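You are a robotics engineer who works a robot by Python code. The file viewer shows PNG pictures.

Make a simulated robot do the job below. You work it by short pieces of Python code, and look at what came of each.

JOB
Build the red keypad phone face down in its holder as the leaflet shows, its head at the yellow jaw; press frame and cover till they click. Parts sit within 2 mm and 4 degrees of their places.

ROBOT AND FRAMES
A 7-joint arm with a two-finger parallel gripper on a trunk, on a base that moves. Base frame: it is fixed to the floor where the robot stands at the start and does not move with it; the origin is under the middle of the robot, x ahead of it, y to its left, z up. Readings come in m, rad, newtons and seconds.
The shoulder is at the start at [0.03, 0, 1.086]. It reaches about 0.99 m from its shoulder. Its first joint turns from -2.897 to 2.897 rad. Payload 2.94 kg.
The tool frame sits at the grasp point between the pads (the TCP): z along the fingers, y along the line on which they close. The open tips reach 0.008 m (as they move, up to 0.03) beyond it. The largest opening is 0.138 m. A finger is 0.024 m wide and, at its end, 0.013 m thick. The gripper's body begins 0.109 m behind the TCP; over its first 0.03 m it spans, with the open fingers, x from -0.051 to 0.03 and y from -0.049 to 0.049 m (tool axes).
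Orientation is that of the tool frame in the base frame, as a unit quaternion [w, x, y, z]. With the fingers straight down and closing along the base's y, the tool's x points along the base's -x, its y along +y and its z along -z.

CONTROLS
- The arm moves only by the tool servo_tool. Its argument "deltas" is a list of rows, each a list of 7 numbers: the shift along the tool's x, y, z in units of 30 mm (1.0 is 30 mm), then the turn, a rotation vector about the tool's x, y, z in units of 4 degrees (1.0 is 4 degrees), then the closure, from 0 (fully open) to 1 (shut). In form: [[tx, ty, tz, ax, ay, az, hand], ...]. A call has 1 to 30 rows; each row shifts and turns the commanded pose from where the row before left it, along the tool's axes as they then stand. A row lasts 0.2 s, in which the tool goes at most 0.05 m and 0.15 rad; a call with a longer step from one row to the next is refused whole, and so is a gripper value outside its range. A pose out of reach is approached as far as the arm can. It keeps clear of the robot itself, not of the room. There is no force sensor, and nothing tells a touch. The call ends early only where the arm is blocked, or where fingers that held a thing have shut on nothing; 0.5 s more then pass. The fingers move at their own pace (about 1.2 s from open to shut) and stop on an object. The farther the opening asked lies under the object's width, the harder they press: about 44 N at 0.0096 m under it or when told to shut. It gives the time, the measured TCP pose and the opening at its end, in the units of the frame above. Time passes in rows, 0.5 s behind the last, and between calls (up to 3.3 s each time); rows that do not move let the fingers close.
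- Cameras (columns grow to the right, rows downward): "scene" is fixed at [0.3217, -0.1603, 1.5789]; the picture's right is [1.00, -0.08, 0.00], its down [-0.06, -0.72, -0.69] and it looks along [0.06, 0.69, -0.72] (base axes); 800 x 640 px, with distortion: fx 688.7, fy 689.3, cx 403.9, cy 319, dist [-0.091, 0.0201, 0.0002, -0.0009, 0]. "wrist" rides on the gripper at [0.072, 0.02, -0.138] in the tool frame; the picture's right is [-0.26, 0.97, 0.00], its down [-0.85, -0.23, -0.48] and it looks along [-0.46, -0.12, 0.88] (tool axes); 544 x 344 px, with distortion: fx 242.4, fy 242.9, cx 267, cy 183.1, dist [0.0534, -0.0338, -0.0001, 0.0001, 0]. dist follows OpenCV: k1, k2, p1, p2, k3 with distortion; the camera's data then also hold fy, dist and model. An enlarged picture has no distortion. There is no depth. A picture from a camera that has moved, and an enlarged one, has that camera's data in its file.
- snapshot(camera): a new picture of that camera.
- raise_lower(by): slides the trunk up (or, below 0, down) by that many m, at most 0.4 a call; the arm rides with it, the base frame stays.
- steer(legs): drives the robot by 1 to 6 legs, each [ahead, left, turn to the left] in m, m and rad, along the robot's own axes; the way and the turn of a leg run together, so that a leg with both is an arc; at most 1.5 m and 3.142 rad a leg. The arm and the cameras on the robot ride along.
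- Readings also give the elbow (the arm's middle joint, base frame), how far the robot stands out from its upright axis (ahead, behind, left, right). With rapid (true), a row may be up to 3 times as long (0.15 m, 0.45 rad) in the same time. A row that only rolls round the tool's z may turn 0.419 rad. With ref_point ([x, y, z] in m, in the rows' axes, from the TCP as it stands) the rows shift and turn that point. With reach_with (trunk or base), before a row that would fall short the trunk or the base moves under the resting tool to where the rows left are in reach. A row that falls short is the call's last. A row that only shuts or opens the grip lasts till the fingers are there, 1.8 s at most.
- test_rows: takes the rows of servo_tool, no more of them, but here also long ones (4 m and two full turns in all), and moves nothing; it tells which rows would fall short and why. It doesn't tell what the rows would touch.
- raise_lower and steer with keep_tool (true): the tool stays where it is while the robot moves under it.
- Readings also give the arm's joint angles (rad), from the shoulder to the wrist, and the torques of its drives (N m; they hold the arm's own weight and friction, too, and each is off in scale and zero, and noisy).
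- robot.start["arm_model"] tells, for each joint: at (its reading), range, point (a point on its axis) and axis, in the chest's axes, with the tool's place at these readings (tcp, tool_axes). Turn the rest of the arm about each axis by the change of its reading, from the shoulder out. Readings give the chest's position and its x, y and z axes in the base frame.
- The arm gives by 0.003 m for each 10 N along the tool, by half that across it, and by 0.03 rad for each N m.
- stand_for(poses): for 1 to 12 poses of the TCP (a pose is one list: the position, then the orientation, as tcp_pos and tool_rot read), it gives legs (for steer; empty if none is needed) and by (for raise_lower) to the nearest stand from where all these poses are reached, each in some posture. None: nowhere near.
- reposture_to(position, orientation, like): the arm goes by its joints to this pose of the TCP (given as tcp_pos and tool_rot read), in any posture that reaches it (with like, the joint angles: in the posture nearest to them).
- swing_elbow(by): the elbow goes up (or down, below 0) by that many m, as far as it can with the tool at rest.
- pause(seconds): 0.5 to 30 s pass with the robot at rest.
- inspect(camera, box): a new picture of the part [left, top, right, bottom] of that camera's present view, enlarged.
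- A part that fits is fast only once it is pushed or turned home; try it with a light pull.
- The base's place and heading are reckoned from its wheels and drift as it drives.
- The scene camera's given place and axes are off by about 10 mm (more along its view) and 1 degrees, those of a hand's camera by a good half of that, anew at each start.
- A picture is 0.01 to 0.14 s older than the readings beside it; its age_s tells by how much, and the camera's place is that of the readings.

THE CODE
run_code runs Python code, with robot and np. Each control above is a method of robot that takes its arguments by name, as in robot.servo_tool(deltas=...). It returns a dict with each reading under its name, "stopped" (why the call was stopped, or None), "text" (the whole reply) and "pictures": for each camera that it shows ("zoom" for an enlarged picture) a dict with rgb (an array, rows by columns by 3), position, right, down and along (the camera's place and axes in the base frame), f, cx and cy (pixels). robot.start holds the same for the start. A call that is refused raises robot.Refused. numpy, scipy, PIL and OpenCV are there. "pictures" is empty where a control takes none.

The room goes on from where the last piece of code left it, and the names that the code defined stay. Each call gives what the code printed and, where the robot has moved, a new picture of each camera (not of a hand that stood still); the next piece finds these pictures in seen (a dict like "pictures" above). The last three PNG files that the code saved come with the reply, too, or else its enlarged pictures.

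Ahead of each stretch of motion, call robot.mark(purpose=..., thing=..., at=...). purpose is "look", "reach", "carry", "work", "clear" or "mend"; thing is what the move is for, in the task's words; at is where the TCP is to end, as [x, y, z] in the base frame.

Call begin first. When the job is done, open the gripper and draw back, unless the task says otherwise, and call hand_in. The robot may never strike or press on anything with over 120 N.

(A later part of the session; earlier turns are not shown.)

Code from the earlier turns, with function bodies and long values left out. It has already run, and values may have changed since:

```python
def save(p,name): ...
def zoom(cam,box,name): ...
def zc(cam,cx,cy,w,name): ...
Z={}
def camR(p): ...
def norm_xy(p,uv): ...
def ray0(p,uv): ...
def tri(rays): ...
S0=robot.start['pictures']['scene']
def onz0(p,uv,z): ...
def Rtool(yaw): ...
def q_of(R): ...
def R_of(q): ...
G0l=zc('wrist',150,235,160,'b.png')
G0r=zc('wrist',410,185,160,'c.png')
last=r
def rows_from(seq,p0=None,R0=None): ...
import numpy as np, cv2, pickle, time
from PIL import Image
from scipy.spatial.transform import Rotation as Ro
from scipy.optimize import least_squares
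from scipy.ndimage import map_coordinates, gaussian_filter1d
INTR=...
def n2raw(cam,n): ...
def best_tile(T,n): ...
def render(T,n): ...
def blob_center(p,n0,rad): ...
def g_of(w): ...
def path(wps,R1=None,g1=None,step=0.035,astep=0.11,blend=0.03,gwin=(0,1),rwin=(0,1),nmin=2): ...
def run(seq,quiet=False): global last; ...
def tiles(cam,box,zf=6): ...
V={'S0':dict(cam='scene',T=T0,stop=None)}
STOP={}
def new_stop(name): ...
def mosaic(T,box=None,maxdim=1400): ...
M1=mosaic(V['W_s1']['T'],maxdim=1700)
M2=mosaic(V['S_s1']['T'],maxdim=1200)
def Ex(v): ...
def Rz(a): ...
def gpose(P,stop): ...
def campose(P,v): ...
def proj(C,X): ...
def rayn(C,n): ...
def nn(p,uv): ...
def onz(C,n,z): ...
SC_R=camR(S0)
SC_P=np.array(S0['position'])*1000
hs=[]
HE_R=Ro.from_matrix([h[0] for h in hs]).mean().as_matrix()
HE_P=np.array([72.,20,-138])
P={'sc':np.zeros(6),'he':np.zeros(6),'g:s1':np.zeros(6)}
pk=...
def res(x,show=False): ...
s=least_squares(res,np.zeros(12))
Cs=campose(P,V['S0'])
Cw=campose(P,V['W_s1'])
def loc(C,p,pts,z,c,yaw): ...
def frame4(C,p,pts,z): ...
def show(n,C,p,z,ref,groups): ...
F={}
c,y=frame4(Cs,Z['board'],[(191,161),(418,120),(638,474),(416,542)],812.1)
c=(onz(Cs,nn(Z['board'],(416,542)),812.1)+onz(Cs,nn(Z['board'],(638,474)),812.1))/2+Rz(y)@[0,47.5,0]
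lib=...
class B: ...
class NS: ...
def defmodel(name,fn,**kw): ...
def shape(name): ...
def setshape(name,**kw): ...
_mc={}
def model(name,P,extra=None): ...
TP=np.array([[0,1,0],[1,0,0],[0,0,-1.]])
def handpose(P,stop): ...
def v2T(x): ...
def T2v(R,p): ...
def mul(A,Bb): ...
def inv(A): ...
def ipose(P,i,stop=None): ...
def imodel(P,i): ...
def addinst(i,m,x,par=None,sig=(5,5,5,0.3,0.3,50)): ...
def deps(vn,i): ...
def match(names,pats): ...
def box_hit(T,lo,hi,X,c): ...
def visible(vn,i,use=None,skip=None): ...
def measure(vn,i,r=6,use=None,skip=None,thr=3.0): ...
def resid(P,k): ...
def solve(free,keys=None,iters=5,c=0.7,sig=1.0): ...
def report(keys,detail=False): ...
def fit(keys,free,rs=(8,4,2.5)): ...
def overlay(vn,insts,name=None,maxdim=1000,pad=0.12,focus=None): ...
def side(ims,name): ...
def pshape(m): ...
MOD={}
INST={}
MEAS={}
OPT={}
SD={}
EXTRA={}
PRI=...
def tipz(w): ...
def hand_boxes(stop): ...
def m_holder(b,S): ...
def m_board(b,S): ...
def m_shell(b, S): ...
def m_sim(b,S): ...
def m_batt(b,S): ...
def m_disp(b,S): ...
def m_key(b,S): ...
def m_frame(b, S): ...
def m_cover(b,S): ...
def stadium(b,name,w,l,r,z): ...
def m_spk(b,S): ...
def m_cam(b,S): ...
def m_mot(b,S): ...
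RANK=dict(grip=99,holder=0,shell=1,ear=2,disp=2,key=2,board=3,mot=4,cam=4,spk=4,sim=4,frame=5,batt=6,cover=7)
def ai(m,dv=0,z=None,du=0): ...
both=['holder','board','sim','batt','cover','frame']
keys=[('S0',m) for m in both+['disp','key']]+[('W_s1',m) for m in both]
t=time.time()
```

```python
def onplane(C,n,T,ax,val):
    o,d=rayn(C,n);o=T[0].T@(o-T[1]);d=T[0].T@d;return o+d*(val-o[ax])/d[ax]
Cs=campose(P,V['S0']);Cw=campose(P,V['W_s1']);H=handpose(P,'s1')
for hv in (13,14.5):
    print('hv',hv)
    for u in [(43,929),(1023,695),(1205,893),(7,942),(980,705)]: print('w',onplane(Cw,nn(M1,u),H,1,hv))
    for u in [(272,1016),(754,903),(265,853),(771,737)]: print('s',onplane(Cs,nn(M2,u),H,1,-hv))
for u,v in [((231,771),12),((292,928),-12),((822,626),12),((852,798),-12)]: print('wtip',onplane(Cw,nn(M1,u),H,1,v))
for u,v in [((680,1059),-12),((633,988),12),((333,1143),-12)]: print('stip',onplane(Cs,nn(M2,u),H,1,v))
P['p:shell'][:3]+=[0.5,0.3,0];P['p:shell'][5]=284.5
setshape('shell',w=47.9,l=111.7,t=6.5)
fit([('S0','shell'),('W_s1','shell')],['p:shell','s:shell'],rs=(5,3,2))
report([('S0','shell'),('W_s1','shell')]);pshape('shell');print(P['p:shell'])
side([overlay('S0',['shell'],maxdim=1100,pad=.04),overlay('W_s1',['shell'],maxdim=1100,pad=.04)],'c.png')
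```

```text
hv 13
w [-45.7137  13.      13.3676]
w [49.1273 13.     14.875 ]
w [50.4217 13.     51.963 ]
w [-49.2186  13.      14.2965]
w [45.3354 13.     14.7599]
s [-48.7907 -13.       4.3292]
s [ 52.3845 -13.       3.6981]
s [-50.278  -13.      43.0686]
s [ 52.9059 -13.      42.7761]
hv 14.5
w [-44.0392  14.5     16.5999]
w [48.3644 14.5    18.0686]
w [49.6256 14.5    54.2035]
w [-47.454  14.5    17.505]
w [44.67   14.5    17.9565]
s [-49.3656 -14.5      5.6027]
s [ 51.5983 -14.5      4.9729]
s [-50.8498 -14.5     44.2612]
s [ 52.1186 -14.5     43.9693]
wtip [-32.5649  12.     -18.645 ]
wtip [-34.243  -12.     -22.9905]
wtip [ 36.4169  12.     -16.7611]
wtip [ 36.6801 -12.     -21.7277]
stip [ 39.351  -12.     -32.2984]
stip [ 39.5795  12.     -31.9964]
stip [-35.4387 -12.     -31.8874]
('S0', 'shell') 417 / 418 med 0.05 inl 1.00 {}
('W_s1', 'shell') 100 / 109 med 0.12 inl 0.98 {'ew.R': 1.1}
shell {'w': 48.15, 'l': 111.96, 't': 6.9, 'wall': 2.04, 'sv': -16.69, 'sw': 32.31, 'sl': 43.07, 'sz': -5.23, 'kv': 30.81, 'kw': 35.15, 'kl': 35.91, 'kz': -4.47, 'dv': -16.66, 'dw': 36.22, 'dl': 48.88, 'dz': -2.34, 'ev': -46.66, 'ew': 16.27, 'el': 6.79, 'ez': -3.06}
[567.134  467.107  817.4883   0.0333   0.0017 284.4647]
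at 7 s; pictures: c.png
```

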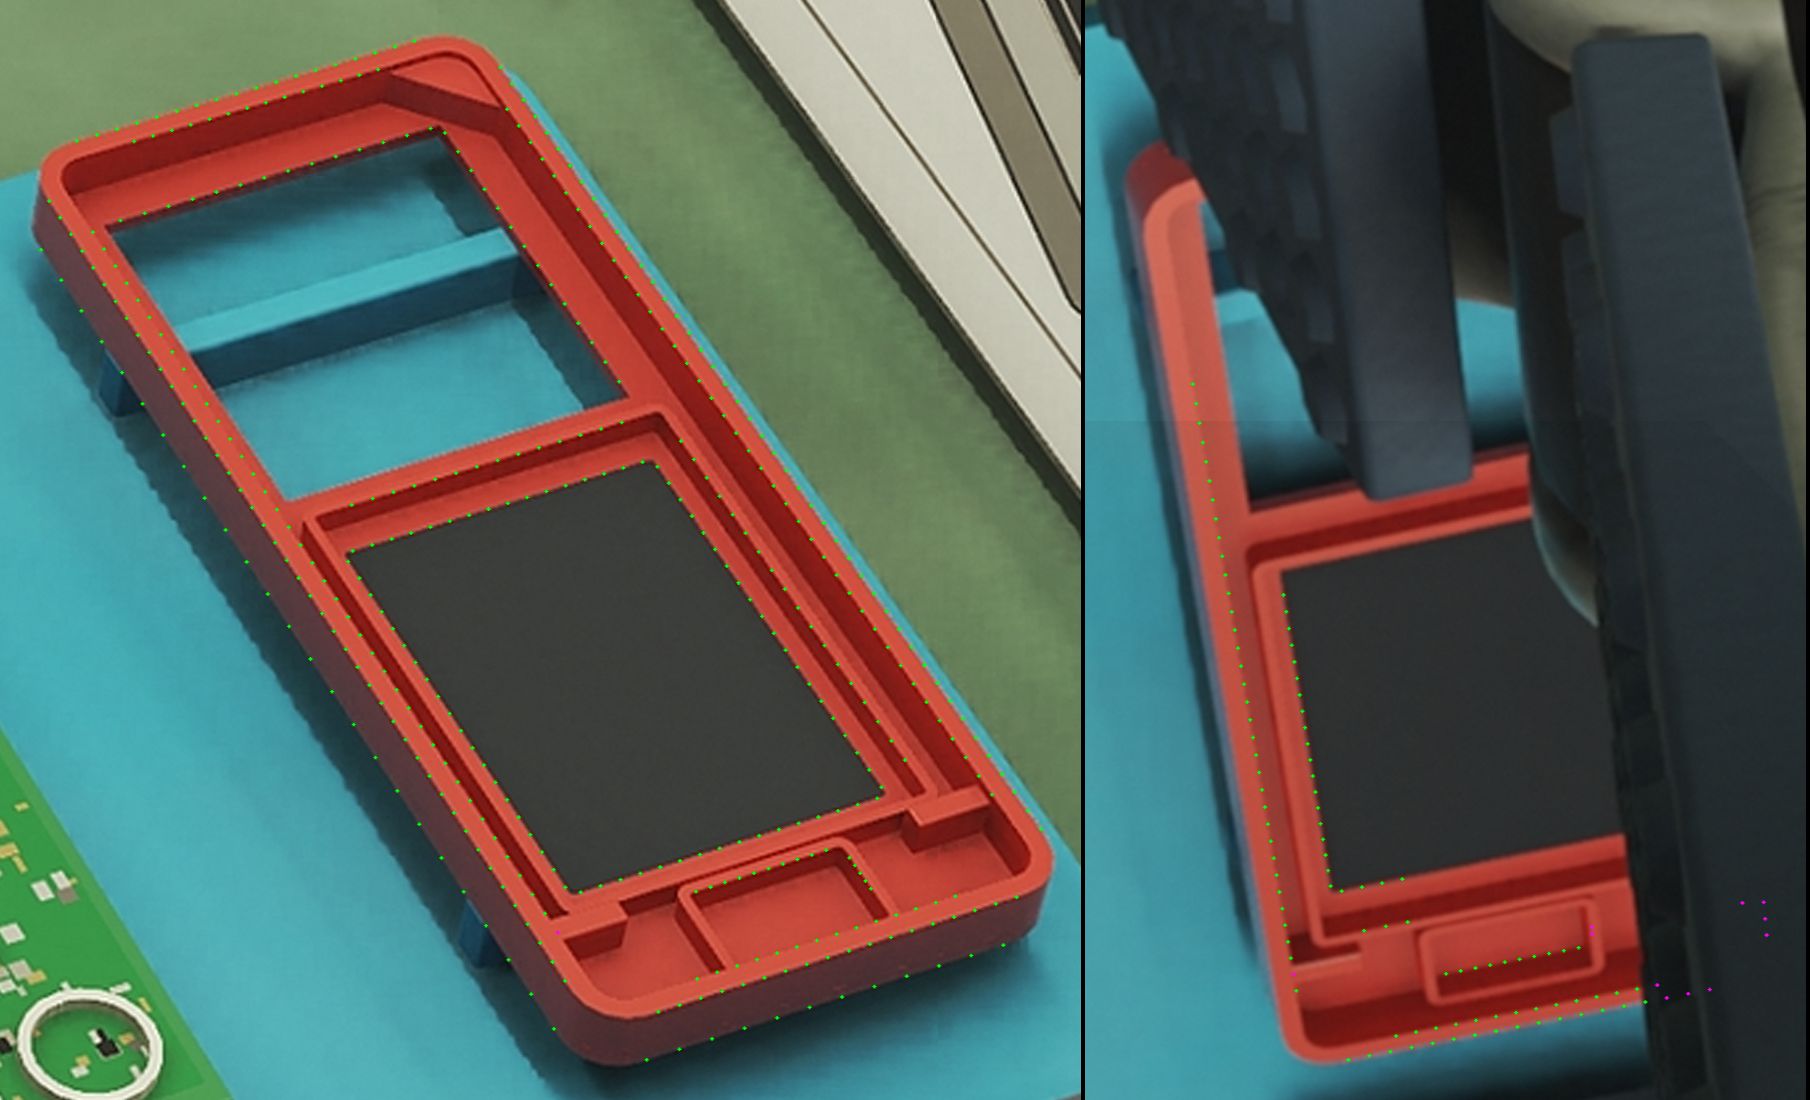

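```python
def m_grip(b,S):
    hu,z,au,az,mu,mz=S.e
    t=np.arange(24)*2*np.pi/24+0.07;O=np.c_[np.cos(t),0*t,np.sin(t)];Tn=np.c_[-np.sin(t),0*t,np.cos(t)]
    for su,nm in ((-1,'L'),(1,'R')):
        for sv in (-1,1):
            b.add('pin.'+nm,O*S.r+[su*hu+au,sv*S.hv,z+su*az],Tn,np.array([0,sv,0.]),'in')
            b.add('mid.'+nm,O*S.r2+[su*(hu+mu)+au,sv*S.hv2,z+su*az+mz],Tn,np.array([0,sv,0.]),'in')
defmodel('grip',m_grip,r=3.7,r2=3.9,hv=13.5,hv2=14)
def addgrip(stop,hu,z):
    i='grip@'+stop;INST[i]=dict(m='grip',par='hand');P['p:'+i]=np.array([hu,z,0,0,GM[0],GM[1]]);PRI['p:'+i]=(P['p:'+i].copy(),np.array([3,3,0.03,0.03,1,1.]))
GM=[1.0,39.0]
addgrip('s1',50.5,6)
def fx(P):
    S=NS(dict(zip(MOD['grip']['keys'],P['s:grip'])));hu,z,au,az,mu,mz=P['p:grip@s1'];H=handpose(P,'s1');Cs=campose(P,V['S0']);Cw=campose(P,V['W_s1']);o=[]
    for X,u in [((-hu,S.hv,z),(43,929)),((hu,S.hv,z),(1023,695)),((hu+mu,S.hv2,z+mz),(1205,893))]: o+=list((proj(Cw,H[0]@X+H[1])-nn(M1,u))*1450/2)
    for X,u in [((-hu,-S.hv,z),(272,1016)),((hu,-S.hv,z),(754,903)),((-hu-mu,-S.hv2,z+mz),(265,853)),((hu+mu,-S.hv2,z+mz),(771,737))]: o+=list((proj(Cs,H[0]@X+H[1])-nn(M2,u))*4100)
    return np.array(o)
EXTRA['init']=(fx,['sc','he','g:s1','s:grip','p:grip@s1'])
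ALL=lambda:list(P.keys())
solve(ALL());print(fx(P).round(1),P['sc'],P['he'],P['g:s1'],P['p:grip@s1']);pshape('grip')
del EXTRA['init']
ks=[('W_s1','grip@s1'),('S_s1','grip@s1')]
fit(ks,ALL(),rs=(4,2.5,2));report(ks,True)
print(P['sc'],P['he'],P['g:s1'],P['p:grip@s1']);pshape('grip');print(P['p:shell'],P['p:holder'])
side([overlay('S_s1',['grip@s1'],maxdim=1400,pad=.1)],'a.png');side([overlay('W_s1',['grip@s1'],maxdim=1800,pad=.0)],'b.png')
Cs=campose(P,V['S0']);Cw=campose(P,V['W_s1']);H=handpose(P,'s1')
for u,v in [((231,771),12),((292,928),-12),((822,626),12),((852,798),-12)]: print('wtip',onplane(Cw,nn(M1,u),H,1,v))
for u,v in [((680,1059),-12),((633,988),12),((333,1143),-12)]: print('stip',onplane(Cs,nn(M2,u),H,1,v))
```

```text
[-0.   0.3  0.5 -0.3 -1.1 -0.3  0.4  0.5 -0.5 -0.  -0.3 -0.5  1.5 -0.6] [ 2.5785 -0.8356 -3.7477  3.6458 12.1723 16.7402] [ 3.0773 -2.3535 -0.8733 -6.1051  6.3195 -5.9633] [-0.0385 -0.373   0.0398  1.1344 -0.4411 -0.8353] [50.1523  6.5154  0.      0.      1.3812 38.5627]
grip {'r': 3.7, 'r2': 3.9, 'hv': 13.02, 'hv2': 12.47}
('W_s1', 'grip@s1') 53 / 57 med 0.17 inl 0.94 {'mid.R': 0.0, 'pin.L': -0.1, 'pin.R': 0.0}
('S_s1', 'grip@s1') 96 / 96 med 0.16 inl 0.96 {'mid.L': 0.0, 'mid.R': -0.1, 'pin.L': 0.0, 'pin.R': -0.0}
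[ 2.9741 -0.9461 -4.1688  3.9533 11.9239 17.4004] [ 2.8868 -2.1241 -1.0005 -5.2382  7.1061 -6.5923] [-0.0577 -0.3778  0.0269  0.4367 -0.679  -0.9303] [50.2708  6.1155 -0.0003  0.0019  1.0345 39.2298]
grip {'r': 3.85, 'r2': 3.83, 'hv': 12.94, 'hv2': 12.9}
[567.0036 470.3875 817.0729   0.0053  -0.0024 291.6645] [416.5521 629.7867 811.2638  -0.0436   0.0345 316.0315]
wtip [-36.102   12.     -27.0599]
wtip [-36.8641 -12.     -29.195 ]
wtip [ 36.6312  12.     -26.5155]
wtip [ 36.8006 -12.     -28.9285]
stip [ 37.3134 -12.     -29.4696]
stip [ 37.3927  12.     -29.2425]
stip [-36.9766 -12.     -29.4671]
at 7 s; pictures: a.png, b.png
```

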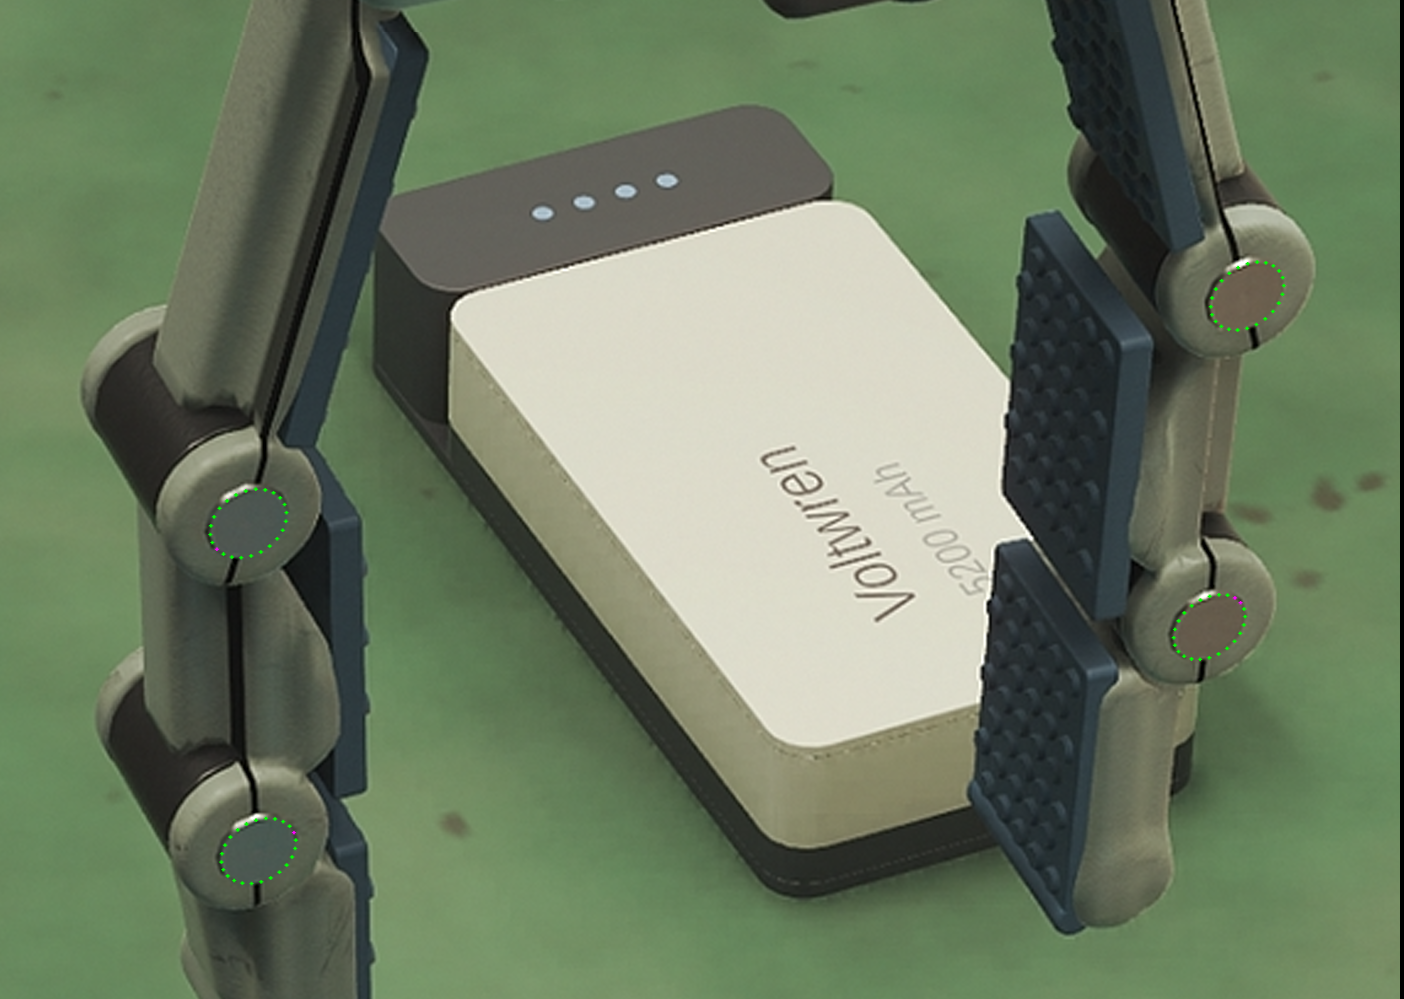

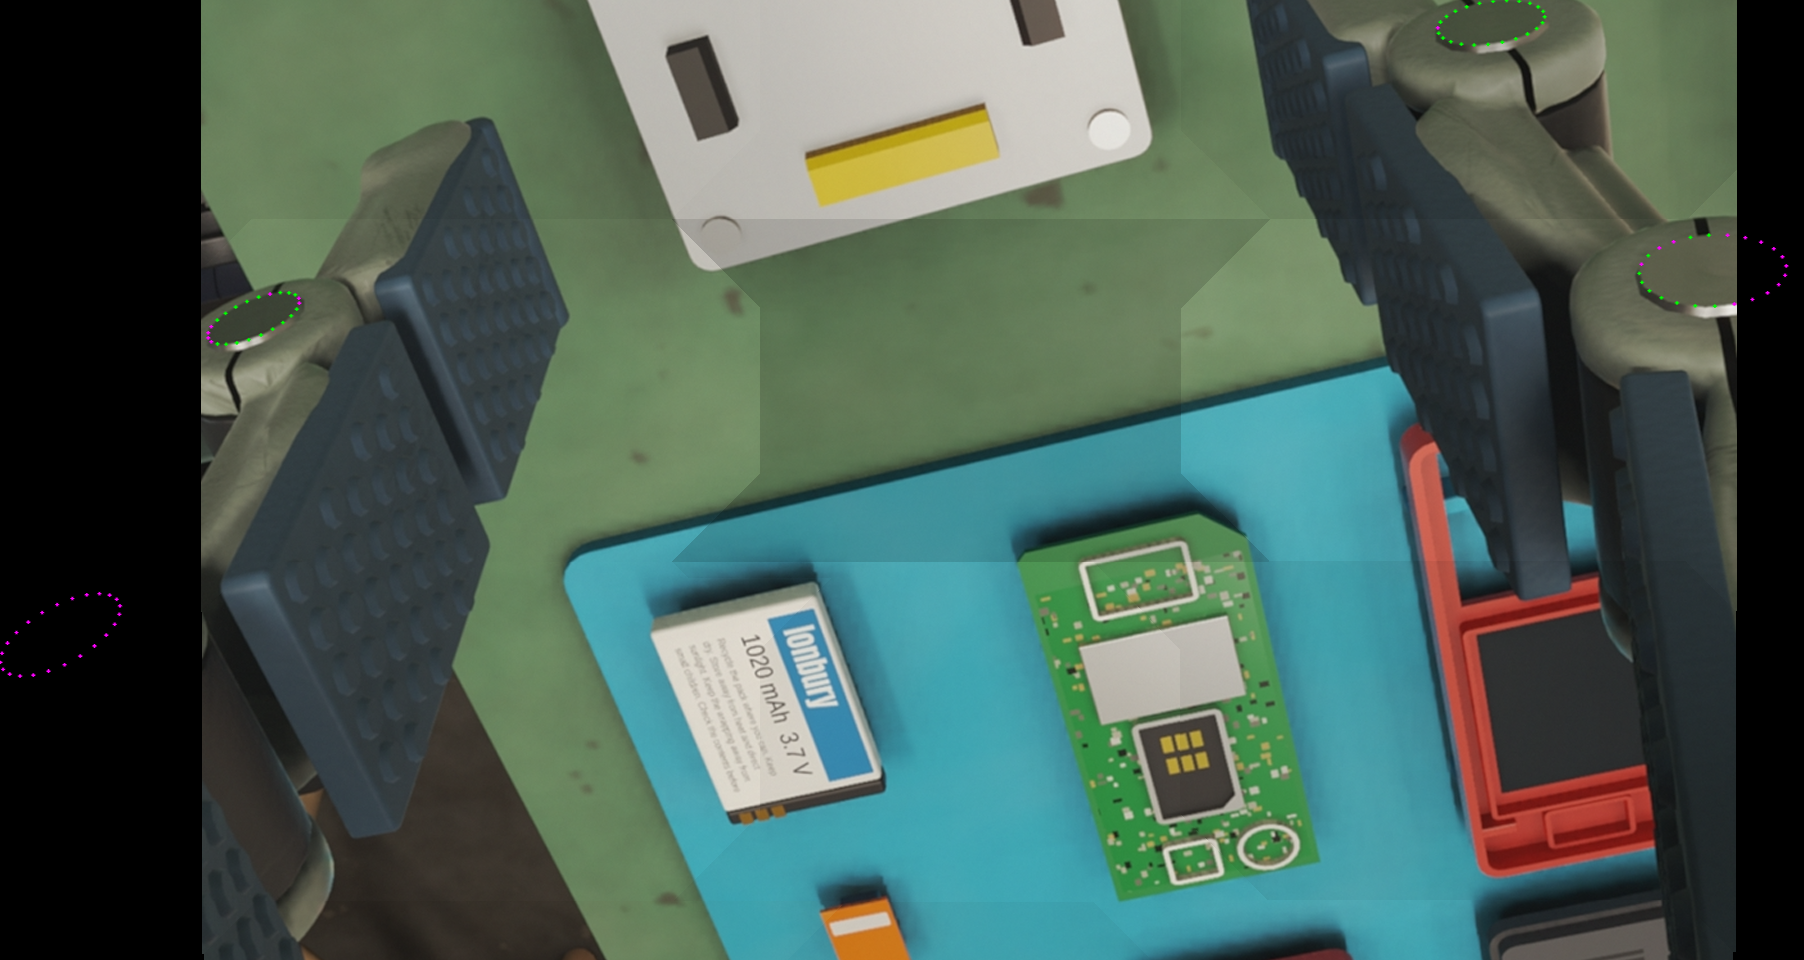

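```python
def rawn(cam,uv): I=INTR[cam];return cv2.undistortPointsIter(np.array(uv,float).reshape(1,1,2)+0.5,I['K'],I['d'],None,None,(3,50,1e-10)).ravel()
Tsh=ipose(P,'shell')
a=onz(Cs,rawn('scene',(513,259)),799.5);b=onz(Cs,rawn('scene',(652,451)),799.5)
al,bl=[Tsh[0].T@(x-Tsh[1]) for x in (a,b)];print(al,bl)
print(onplane(Cs,rawn('scene',(615,107)),Tsh,1,al[1]))
for p,u in [(G0l,(190.5,128.5)),(G0r,(318.5,66.5))]: print(onplane(Cw,nn(p,u),H,1,12.94))
def Rhand(yaw): return Rz(yaw)@TP   # tool orientation for a hand frame of this yaw
x=P['p:shell']
tgt=[x[0]/1000,x[1]/1000,0.862]
assert al[0]>55 and bl[0]>55
robot.mark(purpose='reach',thing='red front shell',at=tgt)
seq=path([[tgt[0]-0.01,tgt[1]+0.01,0.91],tgt],Rhand(x[5]/1000),g_of(0.060),blend=0.06)
print(len(seq),robot.test_rows(deltas=rows_from(seq))['text'])
```

```text
[ 60.3649 229.8889 -17.5743] [  60.3878 -181.75    -17.5721]
[203.8643 229.8889 240.758 ]
[-80.803   12.94    25.6451]
[81.1482 12.94   25.761 ]
12 every row is in reach
at 7 s; pictures: scene, wrist
```

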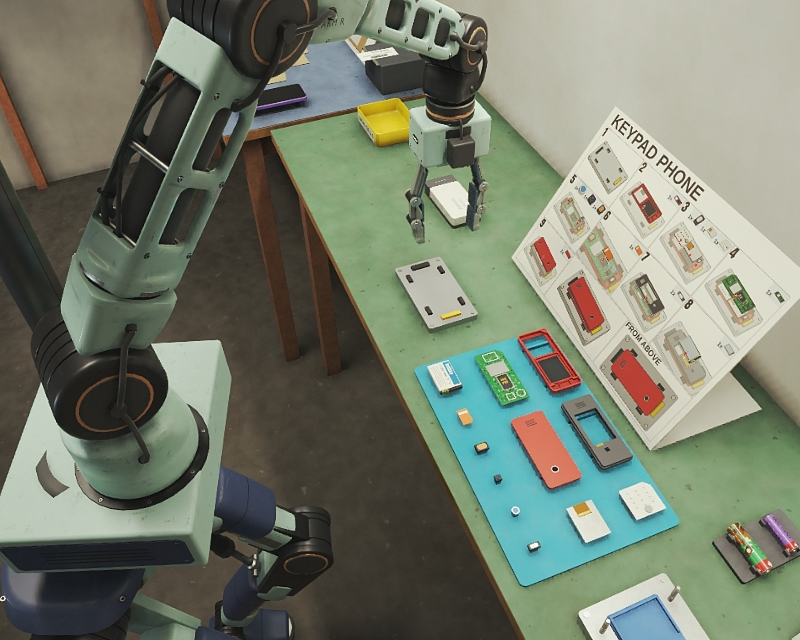

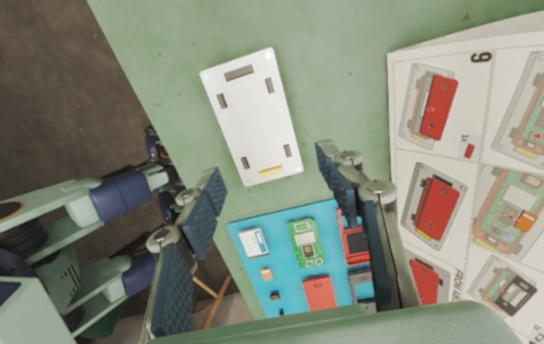

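```python
r=run(seq)
BOX=dict(shell=((-24,-56,-7),(24,56,0)),ear=((-7.5,-3.8,-3.5),(7.5,3.8,0)),disp=((-17.5,-24,-2.8),(17.5,24,0.2)),key=((-21.5,-21.2,-2.5),(21.5,21.2,1)),board=((-21.6,-47.6,-1),(21.6,47.6,0.5)),
 mot=((-5,-5,-4),(5,5,0)),cam=((-4.1,-4.1,-4),(4.1,4.1,1.3)),spk=((-8.8,-5.8,-4.5),(8.8,5.8,0)),sim=((-7.4,-12.4,-1),(7.4,12.4,0)),frame=((-24,-56,-6),(24,56,0)),batt=((-16.6,-26,-5.5),(16.6,26,0)),cover=((-24,-56,-4.5),(24,56,0)))
PINW=[(74.2,6.12),(138.1,25.7)]
def pinz(w): return 3.3+66-np.sqrt(66**2-((w-37)/2)**2)
def tipz(w): return 35.5-pinz(w)
def rawbox(cam,stop,insts,m=6):
    C=campose(P,dict(cam=cam,stop=stop));a=[]
    for i in insts:
        R,p=ipose(P,i,stop);M=imodel(P,i);X=M['X']@R.T+p
        if INST[i]['m']=='grip': X=X[((C[1]-X)*(M['O']@R.T)).sum(1)>0]
        a.append(n2raw(cam,proj(C,X)))
    a=np.vstack(a);return [*(a.min(0)-m),*(a.max(0)+m)]
LASTSTOP=['s1']
def stop_here(name,winsts,sinsts,occ=()):
    new_stop(name);w=last['gripper_width']*1000
    P['g:'+name]=P['g:'+LASTSTOP[0]].copy();PRI['g:'+name]=(np.zeros(6),np.array([.8,.8,.8,3,3,3.]));LASTSTOP[0]=name
    addgrip(name,w/2+13.17,pinz(w));g='grip@'+name
    V['W_'+name]=dict(cam='wrist',stop=name,occ=list(occ),T=tiles('wrist',rawbox('wrist',name,list(winsts)+[g],10)))
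    V['S_'+name]=dict(cam='scene',stop=name,occ=list(occ),T=tiles('scene',rawbox('scene',name,list(sinsts)+[g],6)))
stop_here('s2',['shell','frame','board'],[])
side([overlay('W_s2',['shell','grip@s2','frame','board'],maxdim=1700,pad=.02)],'a.png')
side([overlay('S_s2',['grip@s2'],maxdim=700,pad=.1)],'b.png')
```

```text
t 10.1 stopped None cmd [567.0036 470.3875 862.    ] read-cmd mm [-0.2   0.21 -1.1 ] mrad [-0.4  2.8  4.9] w 0.0598
 q [-0.192, 0.749, 0.265, 1.531, -0.227, 0.895, 1.808] tau [0.14, -19.03, 1.06, -8.1, -0.08, -0.1, 0.0] chest [0.0189, 0.2654, 1.0857]
at 10 s; pictures: scene, wrist, a.png, b.png
```

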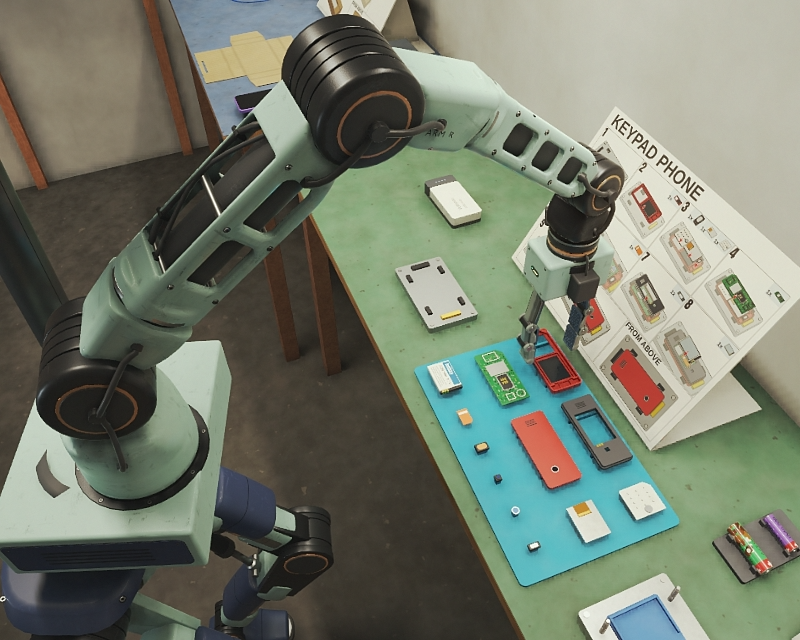

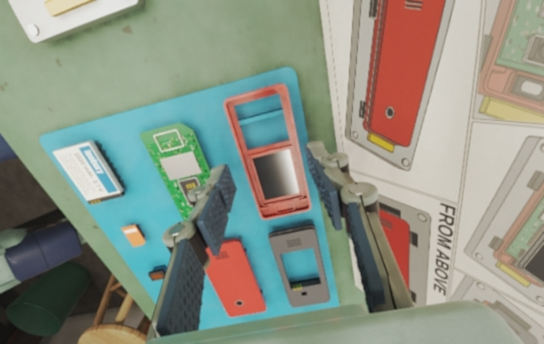

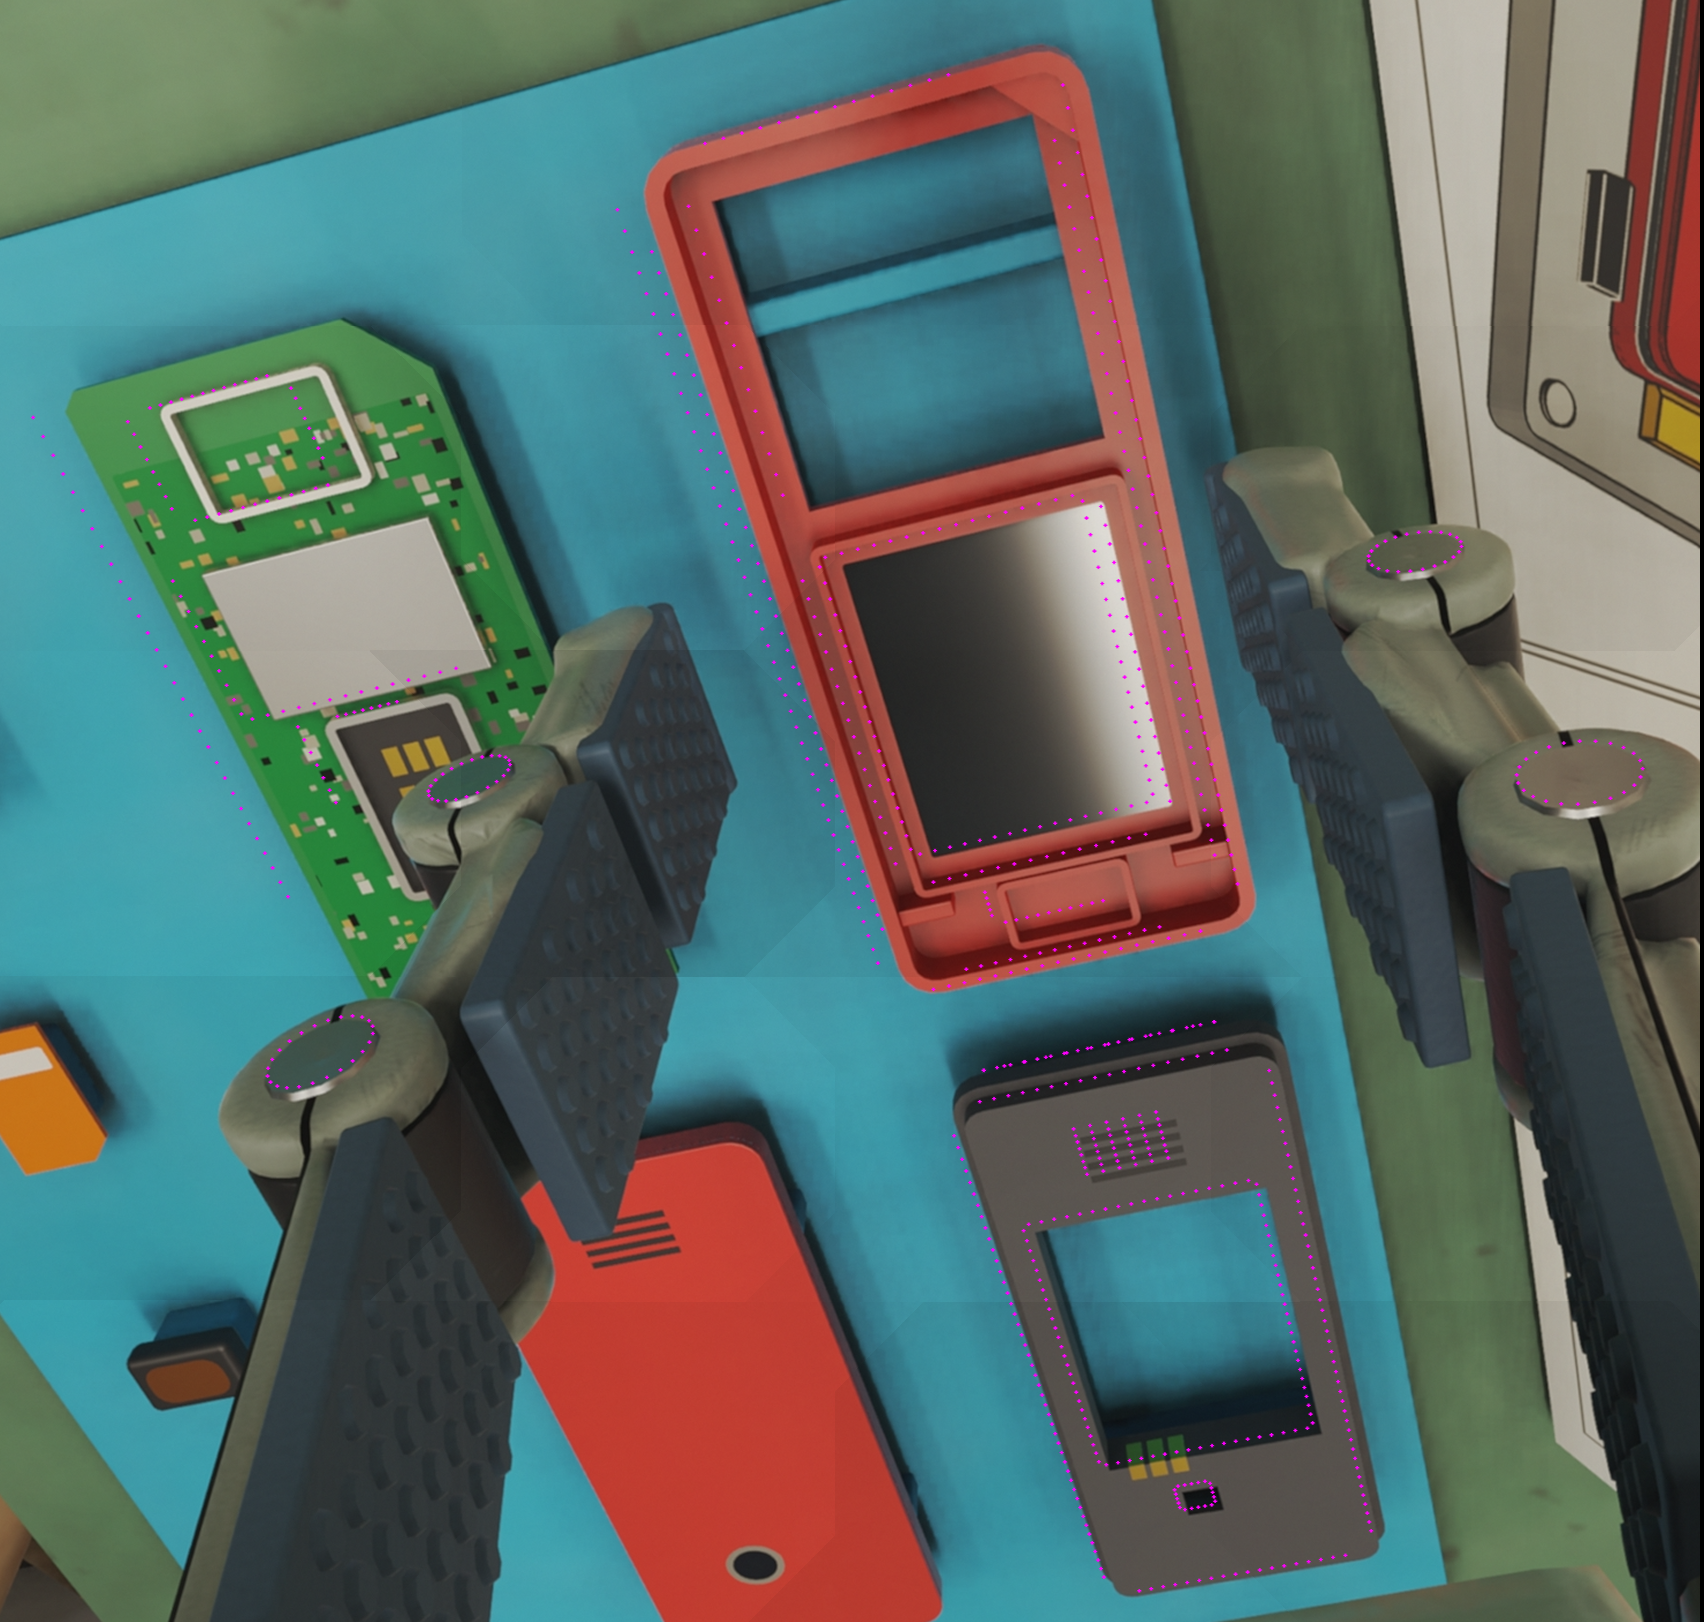

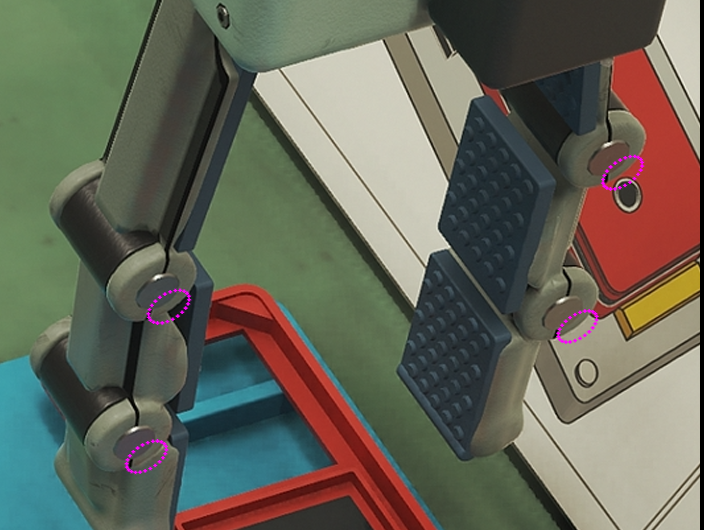

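```python
lib=r'''
from scipy.ndimage import maximum_filter1d
def coarse(keys,pars,sigs,R=50,seed=0):
    rng=np.random.default_rng(seed);Gs=[];Js=[];Ws=[]
    for vn,i in keys:
        ok,n,t=visible(vn,i,*OPT.get((vn,i),(None,None)));T=V[vn]['T'];k,m=best_tile(T,n);ok&=m>10
        nr=np.c_[-t[:,1],t[:,0]];ds=np.arange(-R,R+.01,1.);g=np.zeros((len(n),len(ds)))
        if not ok.any(): continue
        for j,p in enumerate(T):
            s=np.where(ok&(k==j))[0]
            if not len(s): continue
            uv=n[s]*p['f']+[p['cx'],p['cy']]
            G=(uv[:,None,None,:]+ds[None,:,None,None]*nr[s][:,None,None,:]+np.arange(-3,4.,1.5)[None,None,:,None]*t[s][:,None,None,:]).reshape(len(s),-1,2).astype(np.float32)
            pr=cv2.remap(p['rgb'].astype(np.float32),G[...,0],G[...,1],cv2.INTER_LINEAR,borderMode=cv2.BORDER_REPLICATE).reshape(len(s),len(ds),5,3).mean(2)
            g[s]=np.linalg.norm(gaussian_filter1d(pr,0.8,axis=1,order=1),axis=2)
        def pj():
            Rr,pp=ipose(P,i,V[vn]['stop']);return (proj(campose(P,V[vn]),imodel(P,i)['X']@Rr.T+pp)*nr).sum(1)*T[0]['f']
        b=pj();J=[]
        for d in pars:
            for a in range(len(P[d])):
                o=P[d][a];P[d][a]=o+1e-2;J.append((pj()-b)/1e-2);P[d][a]=o
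        Gs.append(np.sqrt(np.clip(g[ok],0,30)));Js.append(np.array(J).T[ok])
    G=np.vstack(Gs);J=np.vstack(Js);sg=np.concatenate(sigs).astype(float);ar=np.arange(len(G));best=(-1,None)
    Gk={w:gaussian_filter1d(maximum_filter1d(G,w,axis=1),w/2,axis=1) for w in (9,5,3,1)}
    def score(D,w): return Gk[w][ar[None,:],np.clip(np.rint(D@J.T).astype(int)+R,0,2*R)].mean(1)-0.005*((D/sg)**2).sum(1)
    for trial in range(4):
        mu=np.zeros(len(sg));Cv=np.diag(sg**2)
        for w in (9,9,9,5,5,5,3,3,3,1,1,1):
            D=rng.multivariate_normal(mu,Cv,1200);s=score(D,w);E=D[np.argsort(-s)[:40]];mu=E.mean(0);Cv=np.cov(E.T)*1.3+np.diag((sg*0.01)**2)
        s=score(mu[None],1)[0]
        if s>best[0]: best=(s,mu)
    o=0
    for d in pars: P[d]+=best[1][o:o+len(P[d])];o+=len(P[d])
    return best
'''
open('lib5.py','w').write(lib); exec(lib)
ks=[('W_s2',m) for m in ('shell','frame','board','cover','grip@s2')]+[('S_s2','grip@s2')]
OPT[('W_s2','frame')]=(None,['fl','bot'])
for k in (('S0','frame'),('W_s1','frame')): measure(*k,r=2,skip=['fl','bot'])
print(coarse(ks,['g:s2'],[[2.5,2.5,2.5,5,5,8]]))
PRI['g:s2'][1][:]=[5,5,5,20,20,20]
fit(ks,['g:s2','p:grip@s2'],rs=(5,3));report(ks)
fit(ks,ALL(),rs=(4,2.5));report(ks)
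print(P['sc'],P['he'],P['g:s1'],P['g:s2'],P['p:grip@s1'],P['p:grip@s2'],sep='\n');pshape('grip');pshape('shell')
side([overlay('W_s2',['shell'],maxdim=1500,pad=.03)],'a.png')
```

```text
(np.float64(3.3606481758167304), array([-2.2298,  1.3074,  1.5656,  1.5395, 11.1315,  6.6452]))
('W_s2', 'shell') 381 / 381 med 0.19 inl 0.88 {'ew.L': -1.2, 'kw.L': 1.9, 'kw.R': -2.8, 'rim.F': -1.3}
('W_s2', 'frame') 219 / 282 med 2.87 inl 0.09 {'gr.H': 1.1, 'hole.H': -1.2, 'hole.L': 2.5, 'hole.R': 3.0, 'top.H': -3.7, 'top.L': 3.1, 'top.R': 2.6, 'win.H': -3.6, 'win.L': 3.0, 'win.R': 3.0}
('W_s2', 'board') 105 / 106 med 0.25 inl 0.89 {'sim.L': 3.2, 'simi.F': 3.2, 'spk.H': -0.8}
('W_s2', 'cover') 171 / 172 med 0.86 inl 0.68 {'bot.R': -0.8, 'gr.F': -0.8, 'out.H': 0.9, 'out.L': -1.0, 'out.R': -1.1}
('W_s2', 'grip@s2') 92 / 96 med 0.24 inl 0.86 {}
('S_s2', 'grip@s2') 96 / 96 med 0.45 inl 0.91 {}
('W_s2', 'shell') 381 / 381 med 0.11 inl 1.00 {}
('W_s2', 'frame') 223 / 282 med 0.10 inl 1.00 {}
('W_s2', 'board') 96 / 106 med 0.09 inl 0.97 {'simi.F': 3.5}
('W_s2', 'cover') 172 / 172 med 0.11 inl 0.98 {'gr.F': -1.0, 'gr.H': -0.9}
('W_s2', 'grip@s2') 92 / 96 med 0.26 inl 0.90 {}
('S_s2', 'grip@s2') 96 / 96 med 0.14 inl 0.96 {}
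[ 3.5417  0.3495 -6.6807  4.7744 11.5759 17.8917]
[ 2.9881 -2.305  -0.4251 -5.8479  6.7104 -6.8321]
[-0.0197 -0.4652 -0.0125  0.8271 -1.577  -1.0035]
[-2.7314  1.235   2.0985  1.4269  3.5782  4.2874]
[50.0945  6.0164 -0.0077  0.0033  1.0372 39.1544]
[42.7751  4.4878  0.0074  0.0119  1.0287 39.1606]
grip {'r': 3.84, 'r2': 3.85, 'hv': 13.2, 'hv2': 13.2}
shell {'w': 48.1, 'l': 111.8, 't': 6.91, 'wall': 2.05, 'sv': -16.65, 'sw': 32.28, 'sl': 43.02, 'sz': -5.24, 'kv': 31.18, 'kw': 35.81, 'kl': 36.09, 'kz': -5.11, 'dv': -16.63, 'dw': 36.26, 'dl': 49.02, 'dz': -2.48, 'ev': -46.64, 'ew': 15.92, 'el': 6.82, 'ez': -2.99}
at 10 s; pictures: a.png
```

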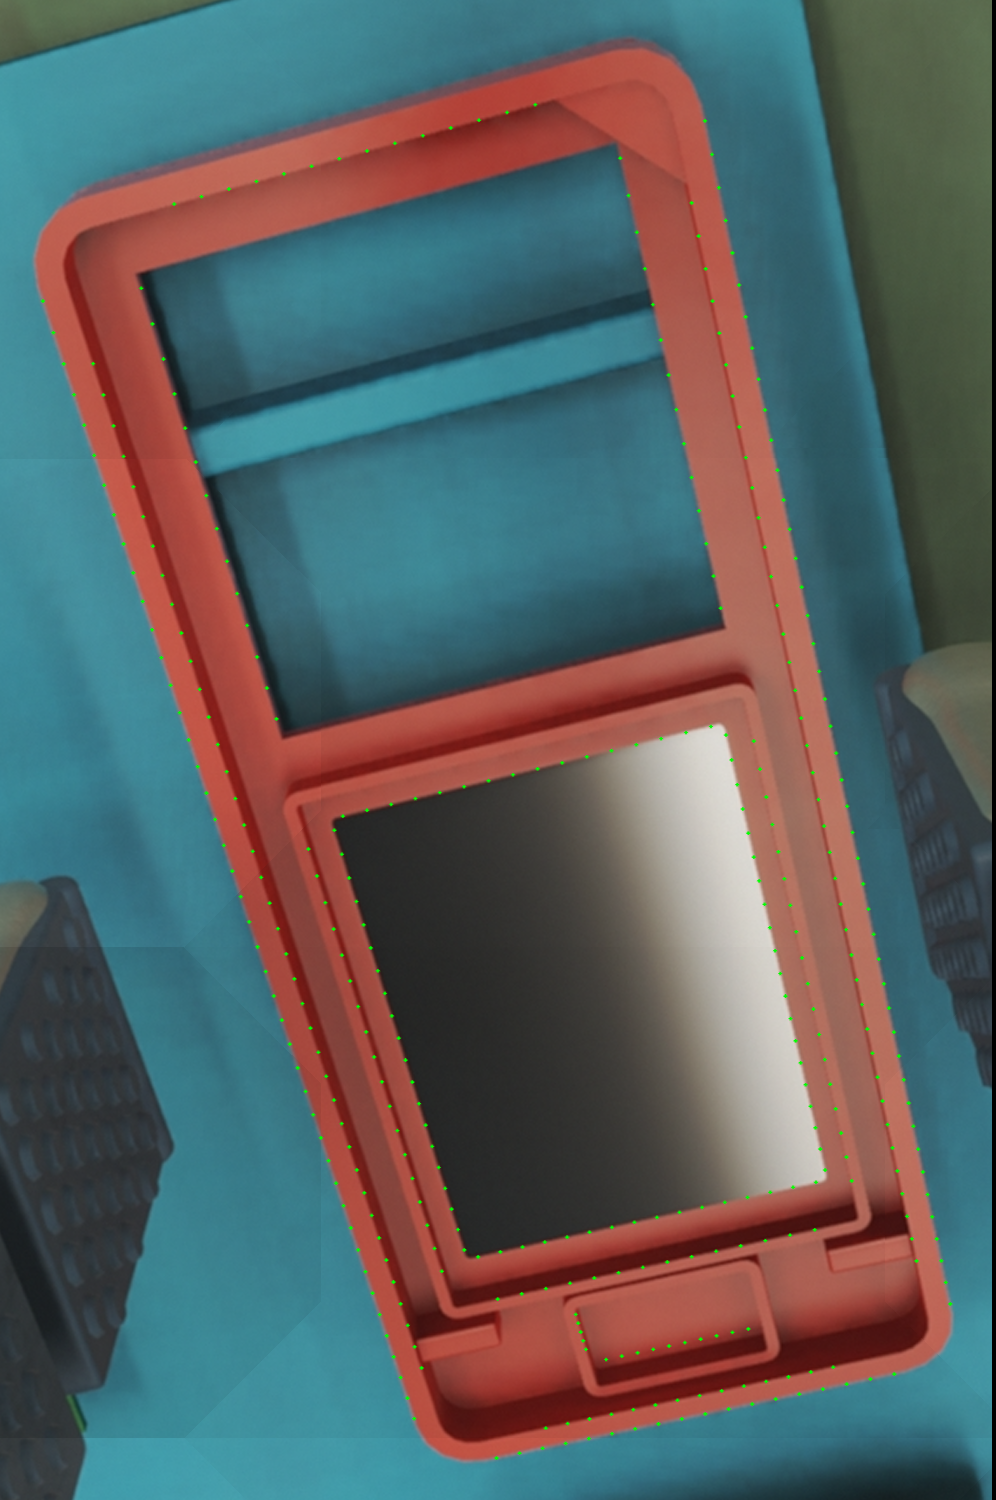

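```python
def recentre():
    for k in P:
        if k.startswith('s:'): PRI[k][0][:]=P[k]
        elif k.startswith('p:grip'): PRI[k][0][[0,1,4,5]]=P[k][[0,1,4,5]]
        elif k.startswith('p:') and not INST[k[2:]]['par']: PRI[k][0][[0,1,2,5]]=P[k][[0,1,2,5]]
PRI['g:s2'][1][:]=[.5,.5,.5,3,3,3];PRI['g:s1'][1][:]=[.5,.5,.5,3,3,3]
for i in range(12): recentre();solve(ALL(),iters=2)
setshape('shell',ev=-48.1,el=8.6)
ks=[(v,'shell') for v in ('S0','W_s1','W_s2')]
fit(ks,['s:shell','p:shell'],rs=(5,3,2));report(ks)
print(P['sc'],P['he'],P['g:s1'],P['g:s2'],P['p:grip@s1'],P['p:grip@s2'],sep='\n')
for m in ('grip','shell','sim','holder','board','frame','cover'): pshape(m);print(P.get('p:'+m))
for s in ('s1','s2'):
    p=V['W_'+s]['T'][0];S_=STOP[s];print(s,S_['R'].T@(p['position']-S_['p'])*1000,Ro.from_matrix(camR(p)@(S_['R']@HE_R).T).as_rotvec()*1000)
side([overlay('W_s2',['shell'],maxdim=1200,pad=.03),overlay('S0',['shell'],maxdim=1200,pad=.03)],'a.png')
```

```text
('S0', 'shell') 417 / 418 med 0.07 inl 1.00 {'ew.R': -0.8}
('W_s1', 'shell') 95 / 106 med 0.21 inl 0.89 {'ew.H': 2.1}
('W_s2', 'shell') 381 / 381 med 0.11 inl 1.00 {}
[  2.0657 -10.8948   0.845    4.8159  11.368   17.7824]
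[ 4.1169 -2.0376 -1.0866 -5.8036  6.8954 -6.9035]
[ 0.315   0.339  -0.2919  1.0602 -1.9786 -1.1748]
[-0.3167 -0.3253  0.3025  1.265   3.2698  4.104 ]
[50.855   4.6467 -0.0069 -0.0005  1.0564 39.7514]
[43.4266  3.0965  0.007   0.0094  1.0448 39.7602]
grip {'r': 3.9, 'r2': 3.91, 'hv': 13.41, 'hv2': 13.41}
None
shell {'w': 48.83, 'l': 113.5, 't': 7.02, 'wall': 2.08, 'sv': -16.9, 'sw': 32.77, 'sl': 43.68, 'sz': -5.33, 'kv': 31.79, 'kw': 36.37, 'kl': 36.41, 'kz': -5.2, 'dv': -16.88, 'dw': 36.81, 'dl': 49.75, 'dz': -2.51, 'ev': -47.76, 'ew': 16.2, 'el': 7.89, 'ez': -3.17}
[569.3713 469.1975 813.1721   0.0885   0.0233 292.0305]
sim {'w': 15.04, 'l': 24.99, 'lv': 6.97, 'lw': 13.01, 'll': 4.12}
[434.235  379.7961 806.9212   0.0097  -0.0003 292.0635]
holder {'w': 83.38, 'l': 149.01, 't': 11.67, 'su': 34.81, 'sv': 67.65, 'sr': 3.52, 'sh': 1.6, 'jv': 39.8, 'jl': 15.83, 'jo': 31.81, 'ji': 24.82, 'jh': 4.69, 'el': 31.78, 'eo': 65.61, 'ei': 57.18}
[416.9475 630.7662 807.1633  -0.0216  -0.0238 316.1082]
board {'w': 43.85, 'l': 96.54, 'shu': 0.01, 'shv': 13.41, 'shw': 29.61, 'shl': 20.64, 'shz': 1.55, 'siu': 0.24, 'siv': -12.42, 'siw': 19.19, 'sil': 29.14, 'siz': 0.37, 'sit': 2.01, 'spu': 0.01, 'spv': 36.77, 'spw': 21.12, 'spl': 15.14, 'rz': 1.65, 'rt': 1.2, 'cu': -4.03, 'cv': -39.33, 'cw': 11.54, 'mu': 11.95, 'mv': -39.37, 'mr': 6.5}
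[495.0415 446.8691 807.3445   0.0272  -0.0136 291.6007]
frame {'w': 45.44, 'l': 110.04, 'fw': 47.4, 'fl': 111.8, 'fz': -3.0, 'bz': -5.5, 'wv': 4.04, 'ww': 34.77, 'wl': 53.63, 'hu': -3.95, 'hv': -33.79, 'hw': 5.86, 'gv': 43.63, 'gp': 2.48, 'gw': 13.81, 'gl': 1.13}
[607.6637 341.5486 813.2343  -0.1842  -0.0039 291.3091]
cover {'w': 48.64, 'l': 113.27, 't': 4.69, 'cu': -4.01, 'cv': -33.86, 'r1': 5.03, 'r2': 3.75, 'z1': 0.24, 'gv': 42.39, 'gp': 2.49, 'gw': 13.8, 'gl': 1.28}
[533.387  319.2867 810.644    0.0395   0.0036 291.9398]
s1 [  75.3905   21.5138 -138.4   ] [ 1.0503 -2.849  -0.577 ]
s2 [  72.7366   19.6411 -138.    ] [0.6087 1.5226 2.5728]
at 10 s; pictures: a.png
```

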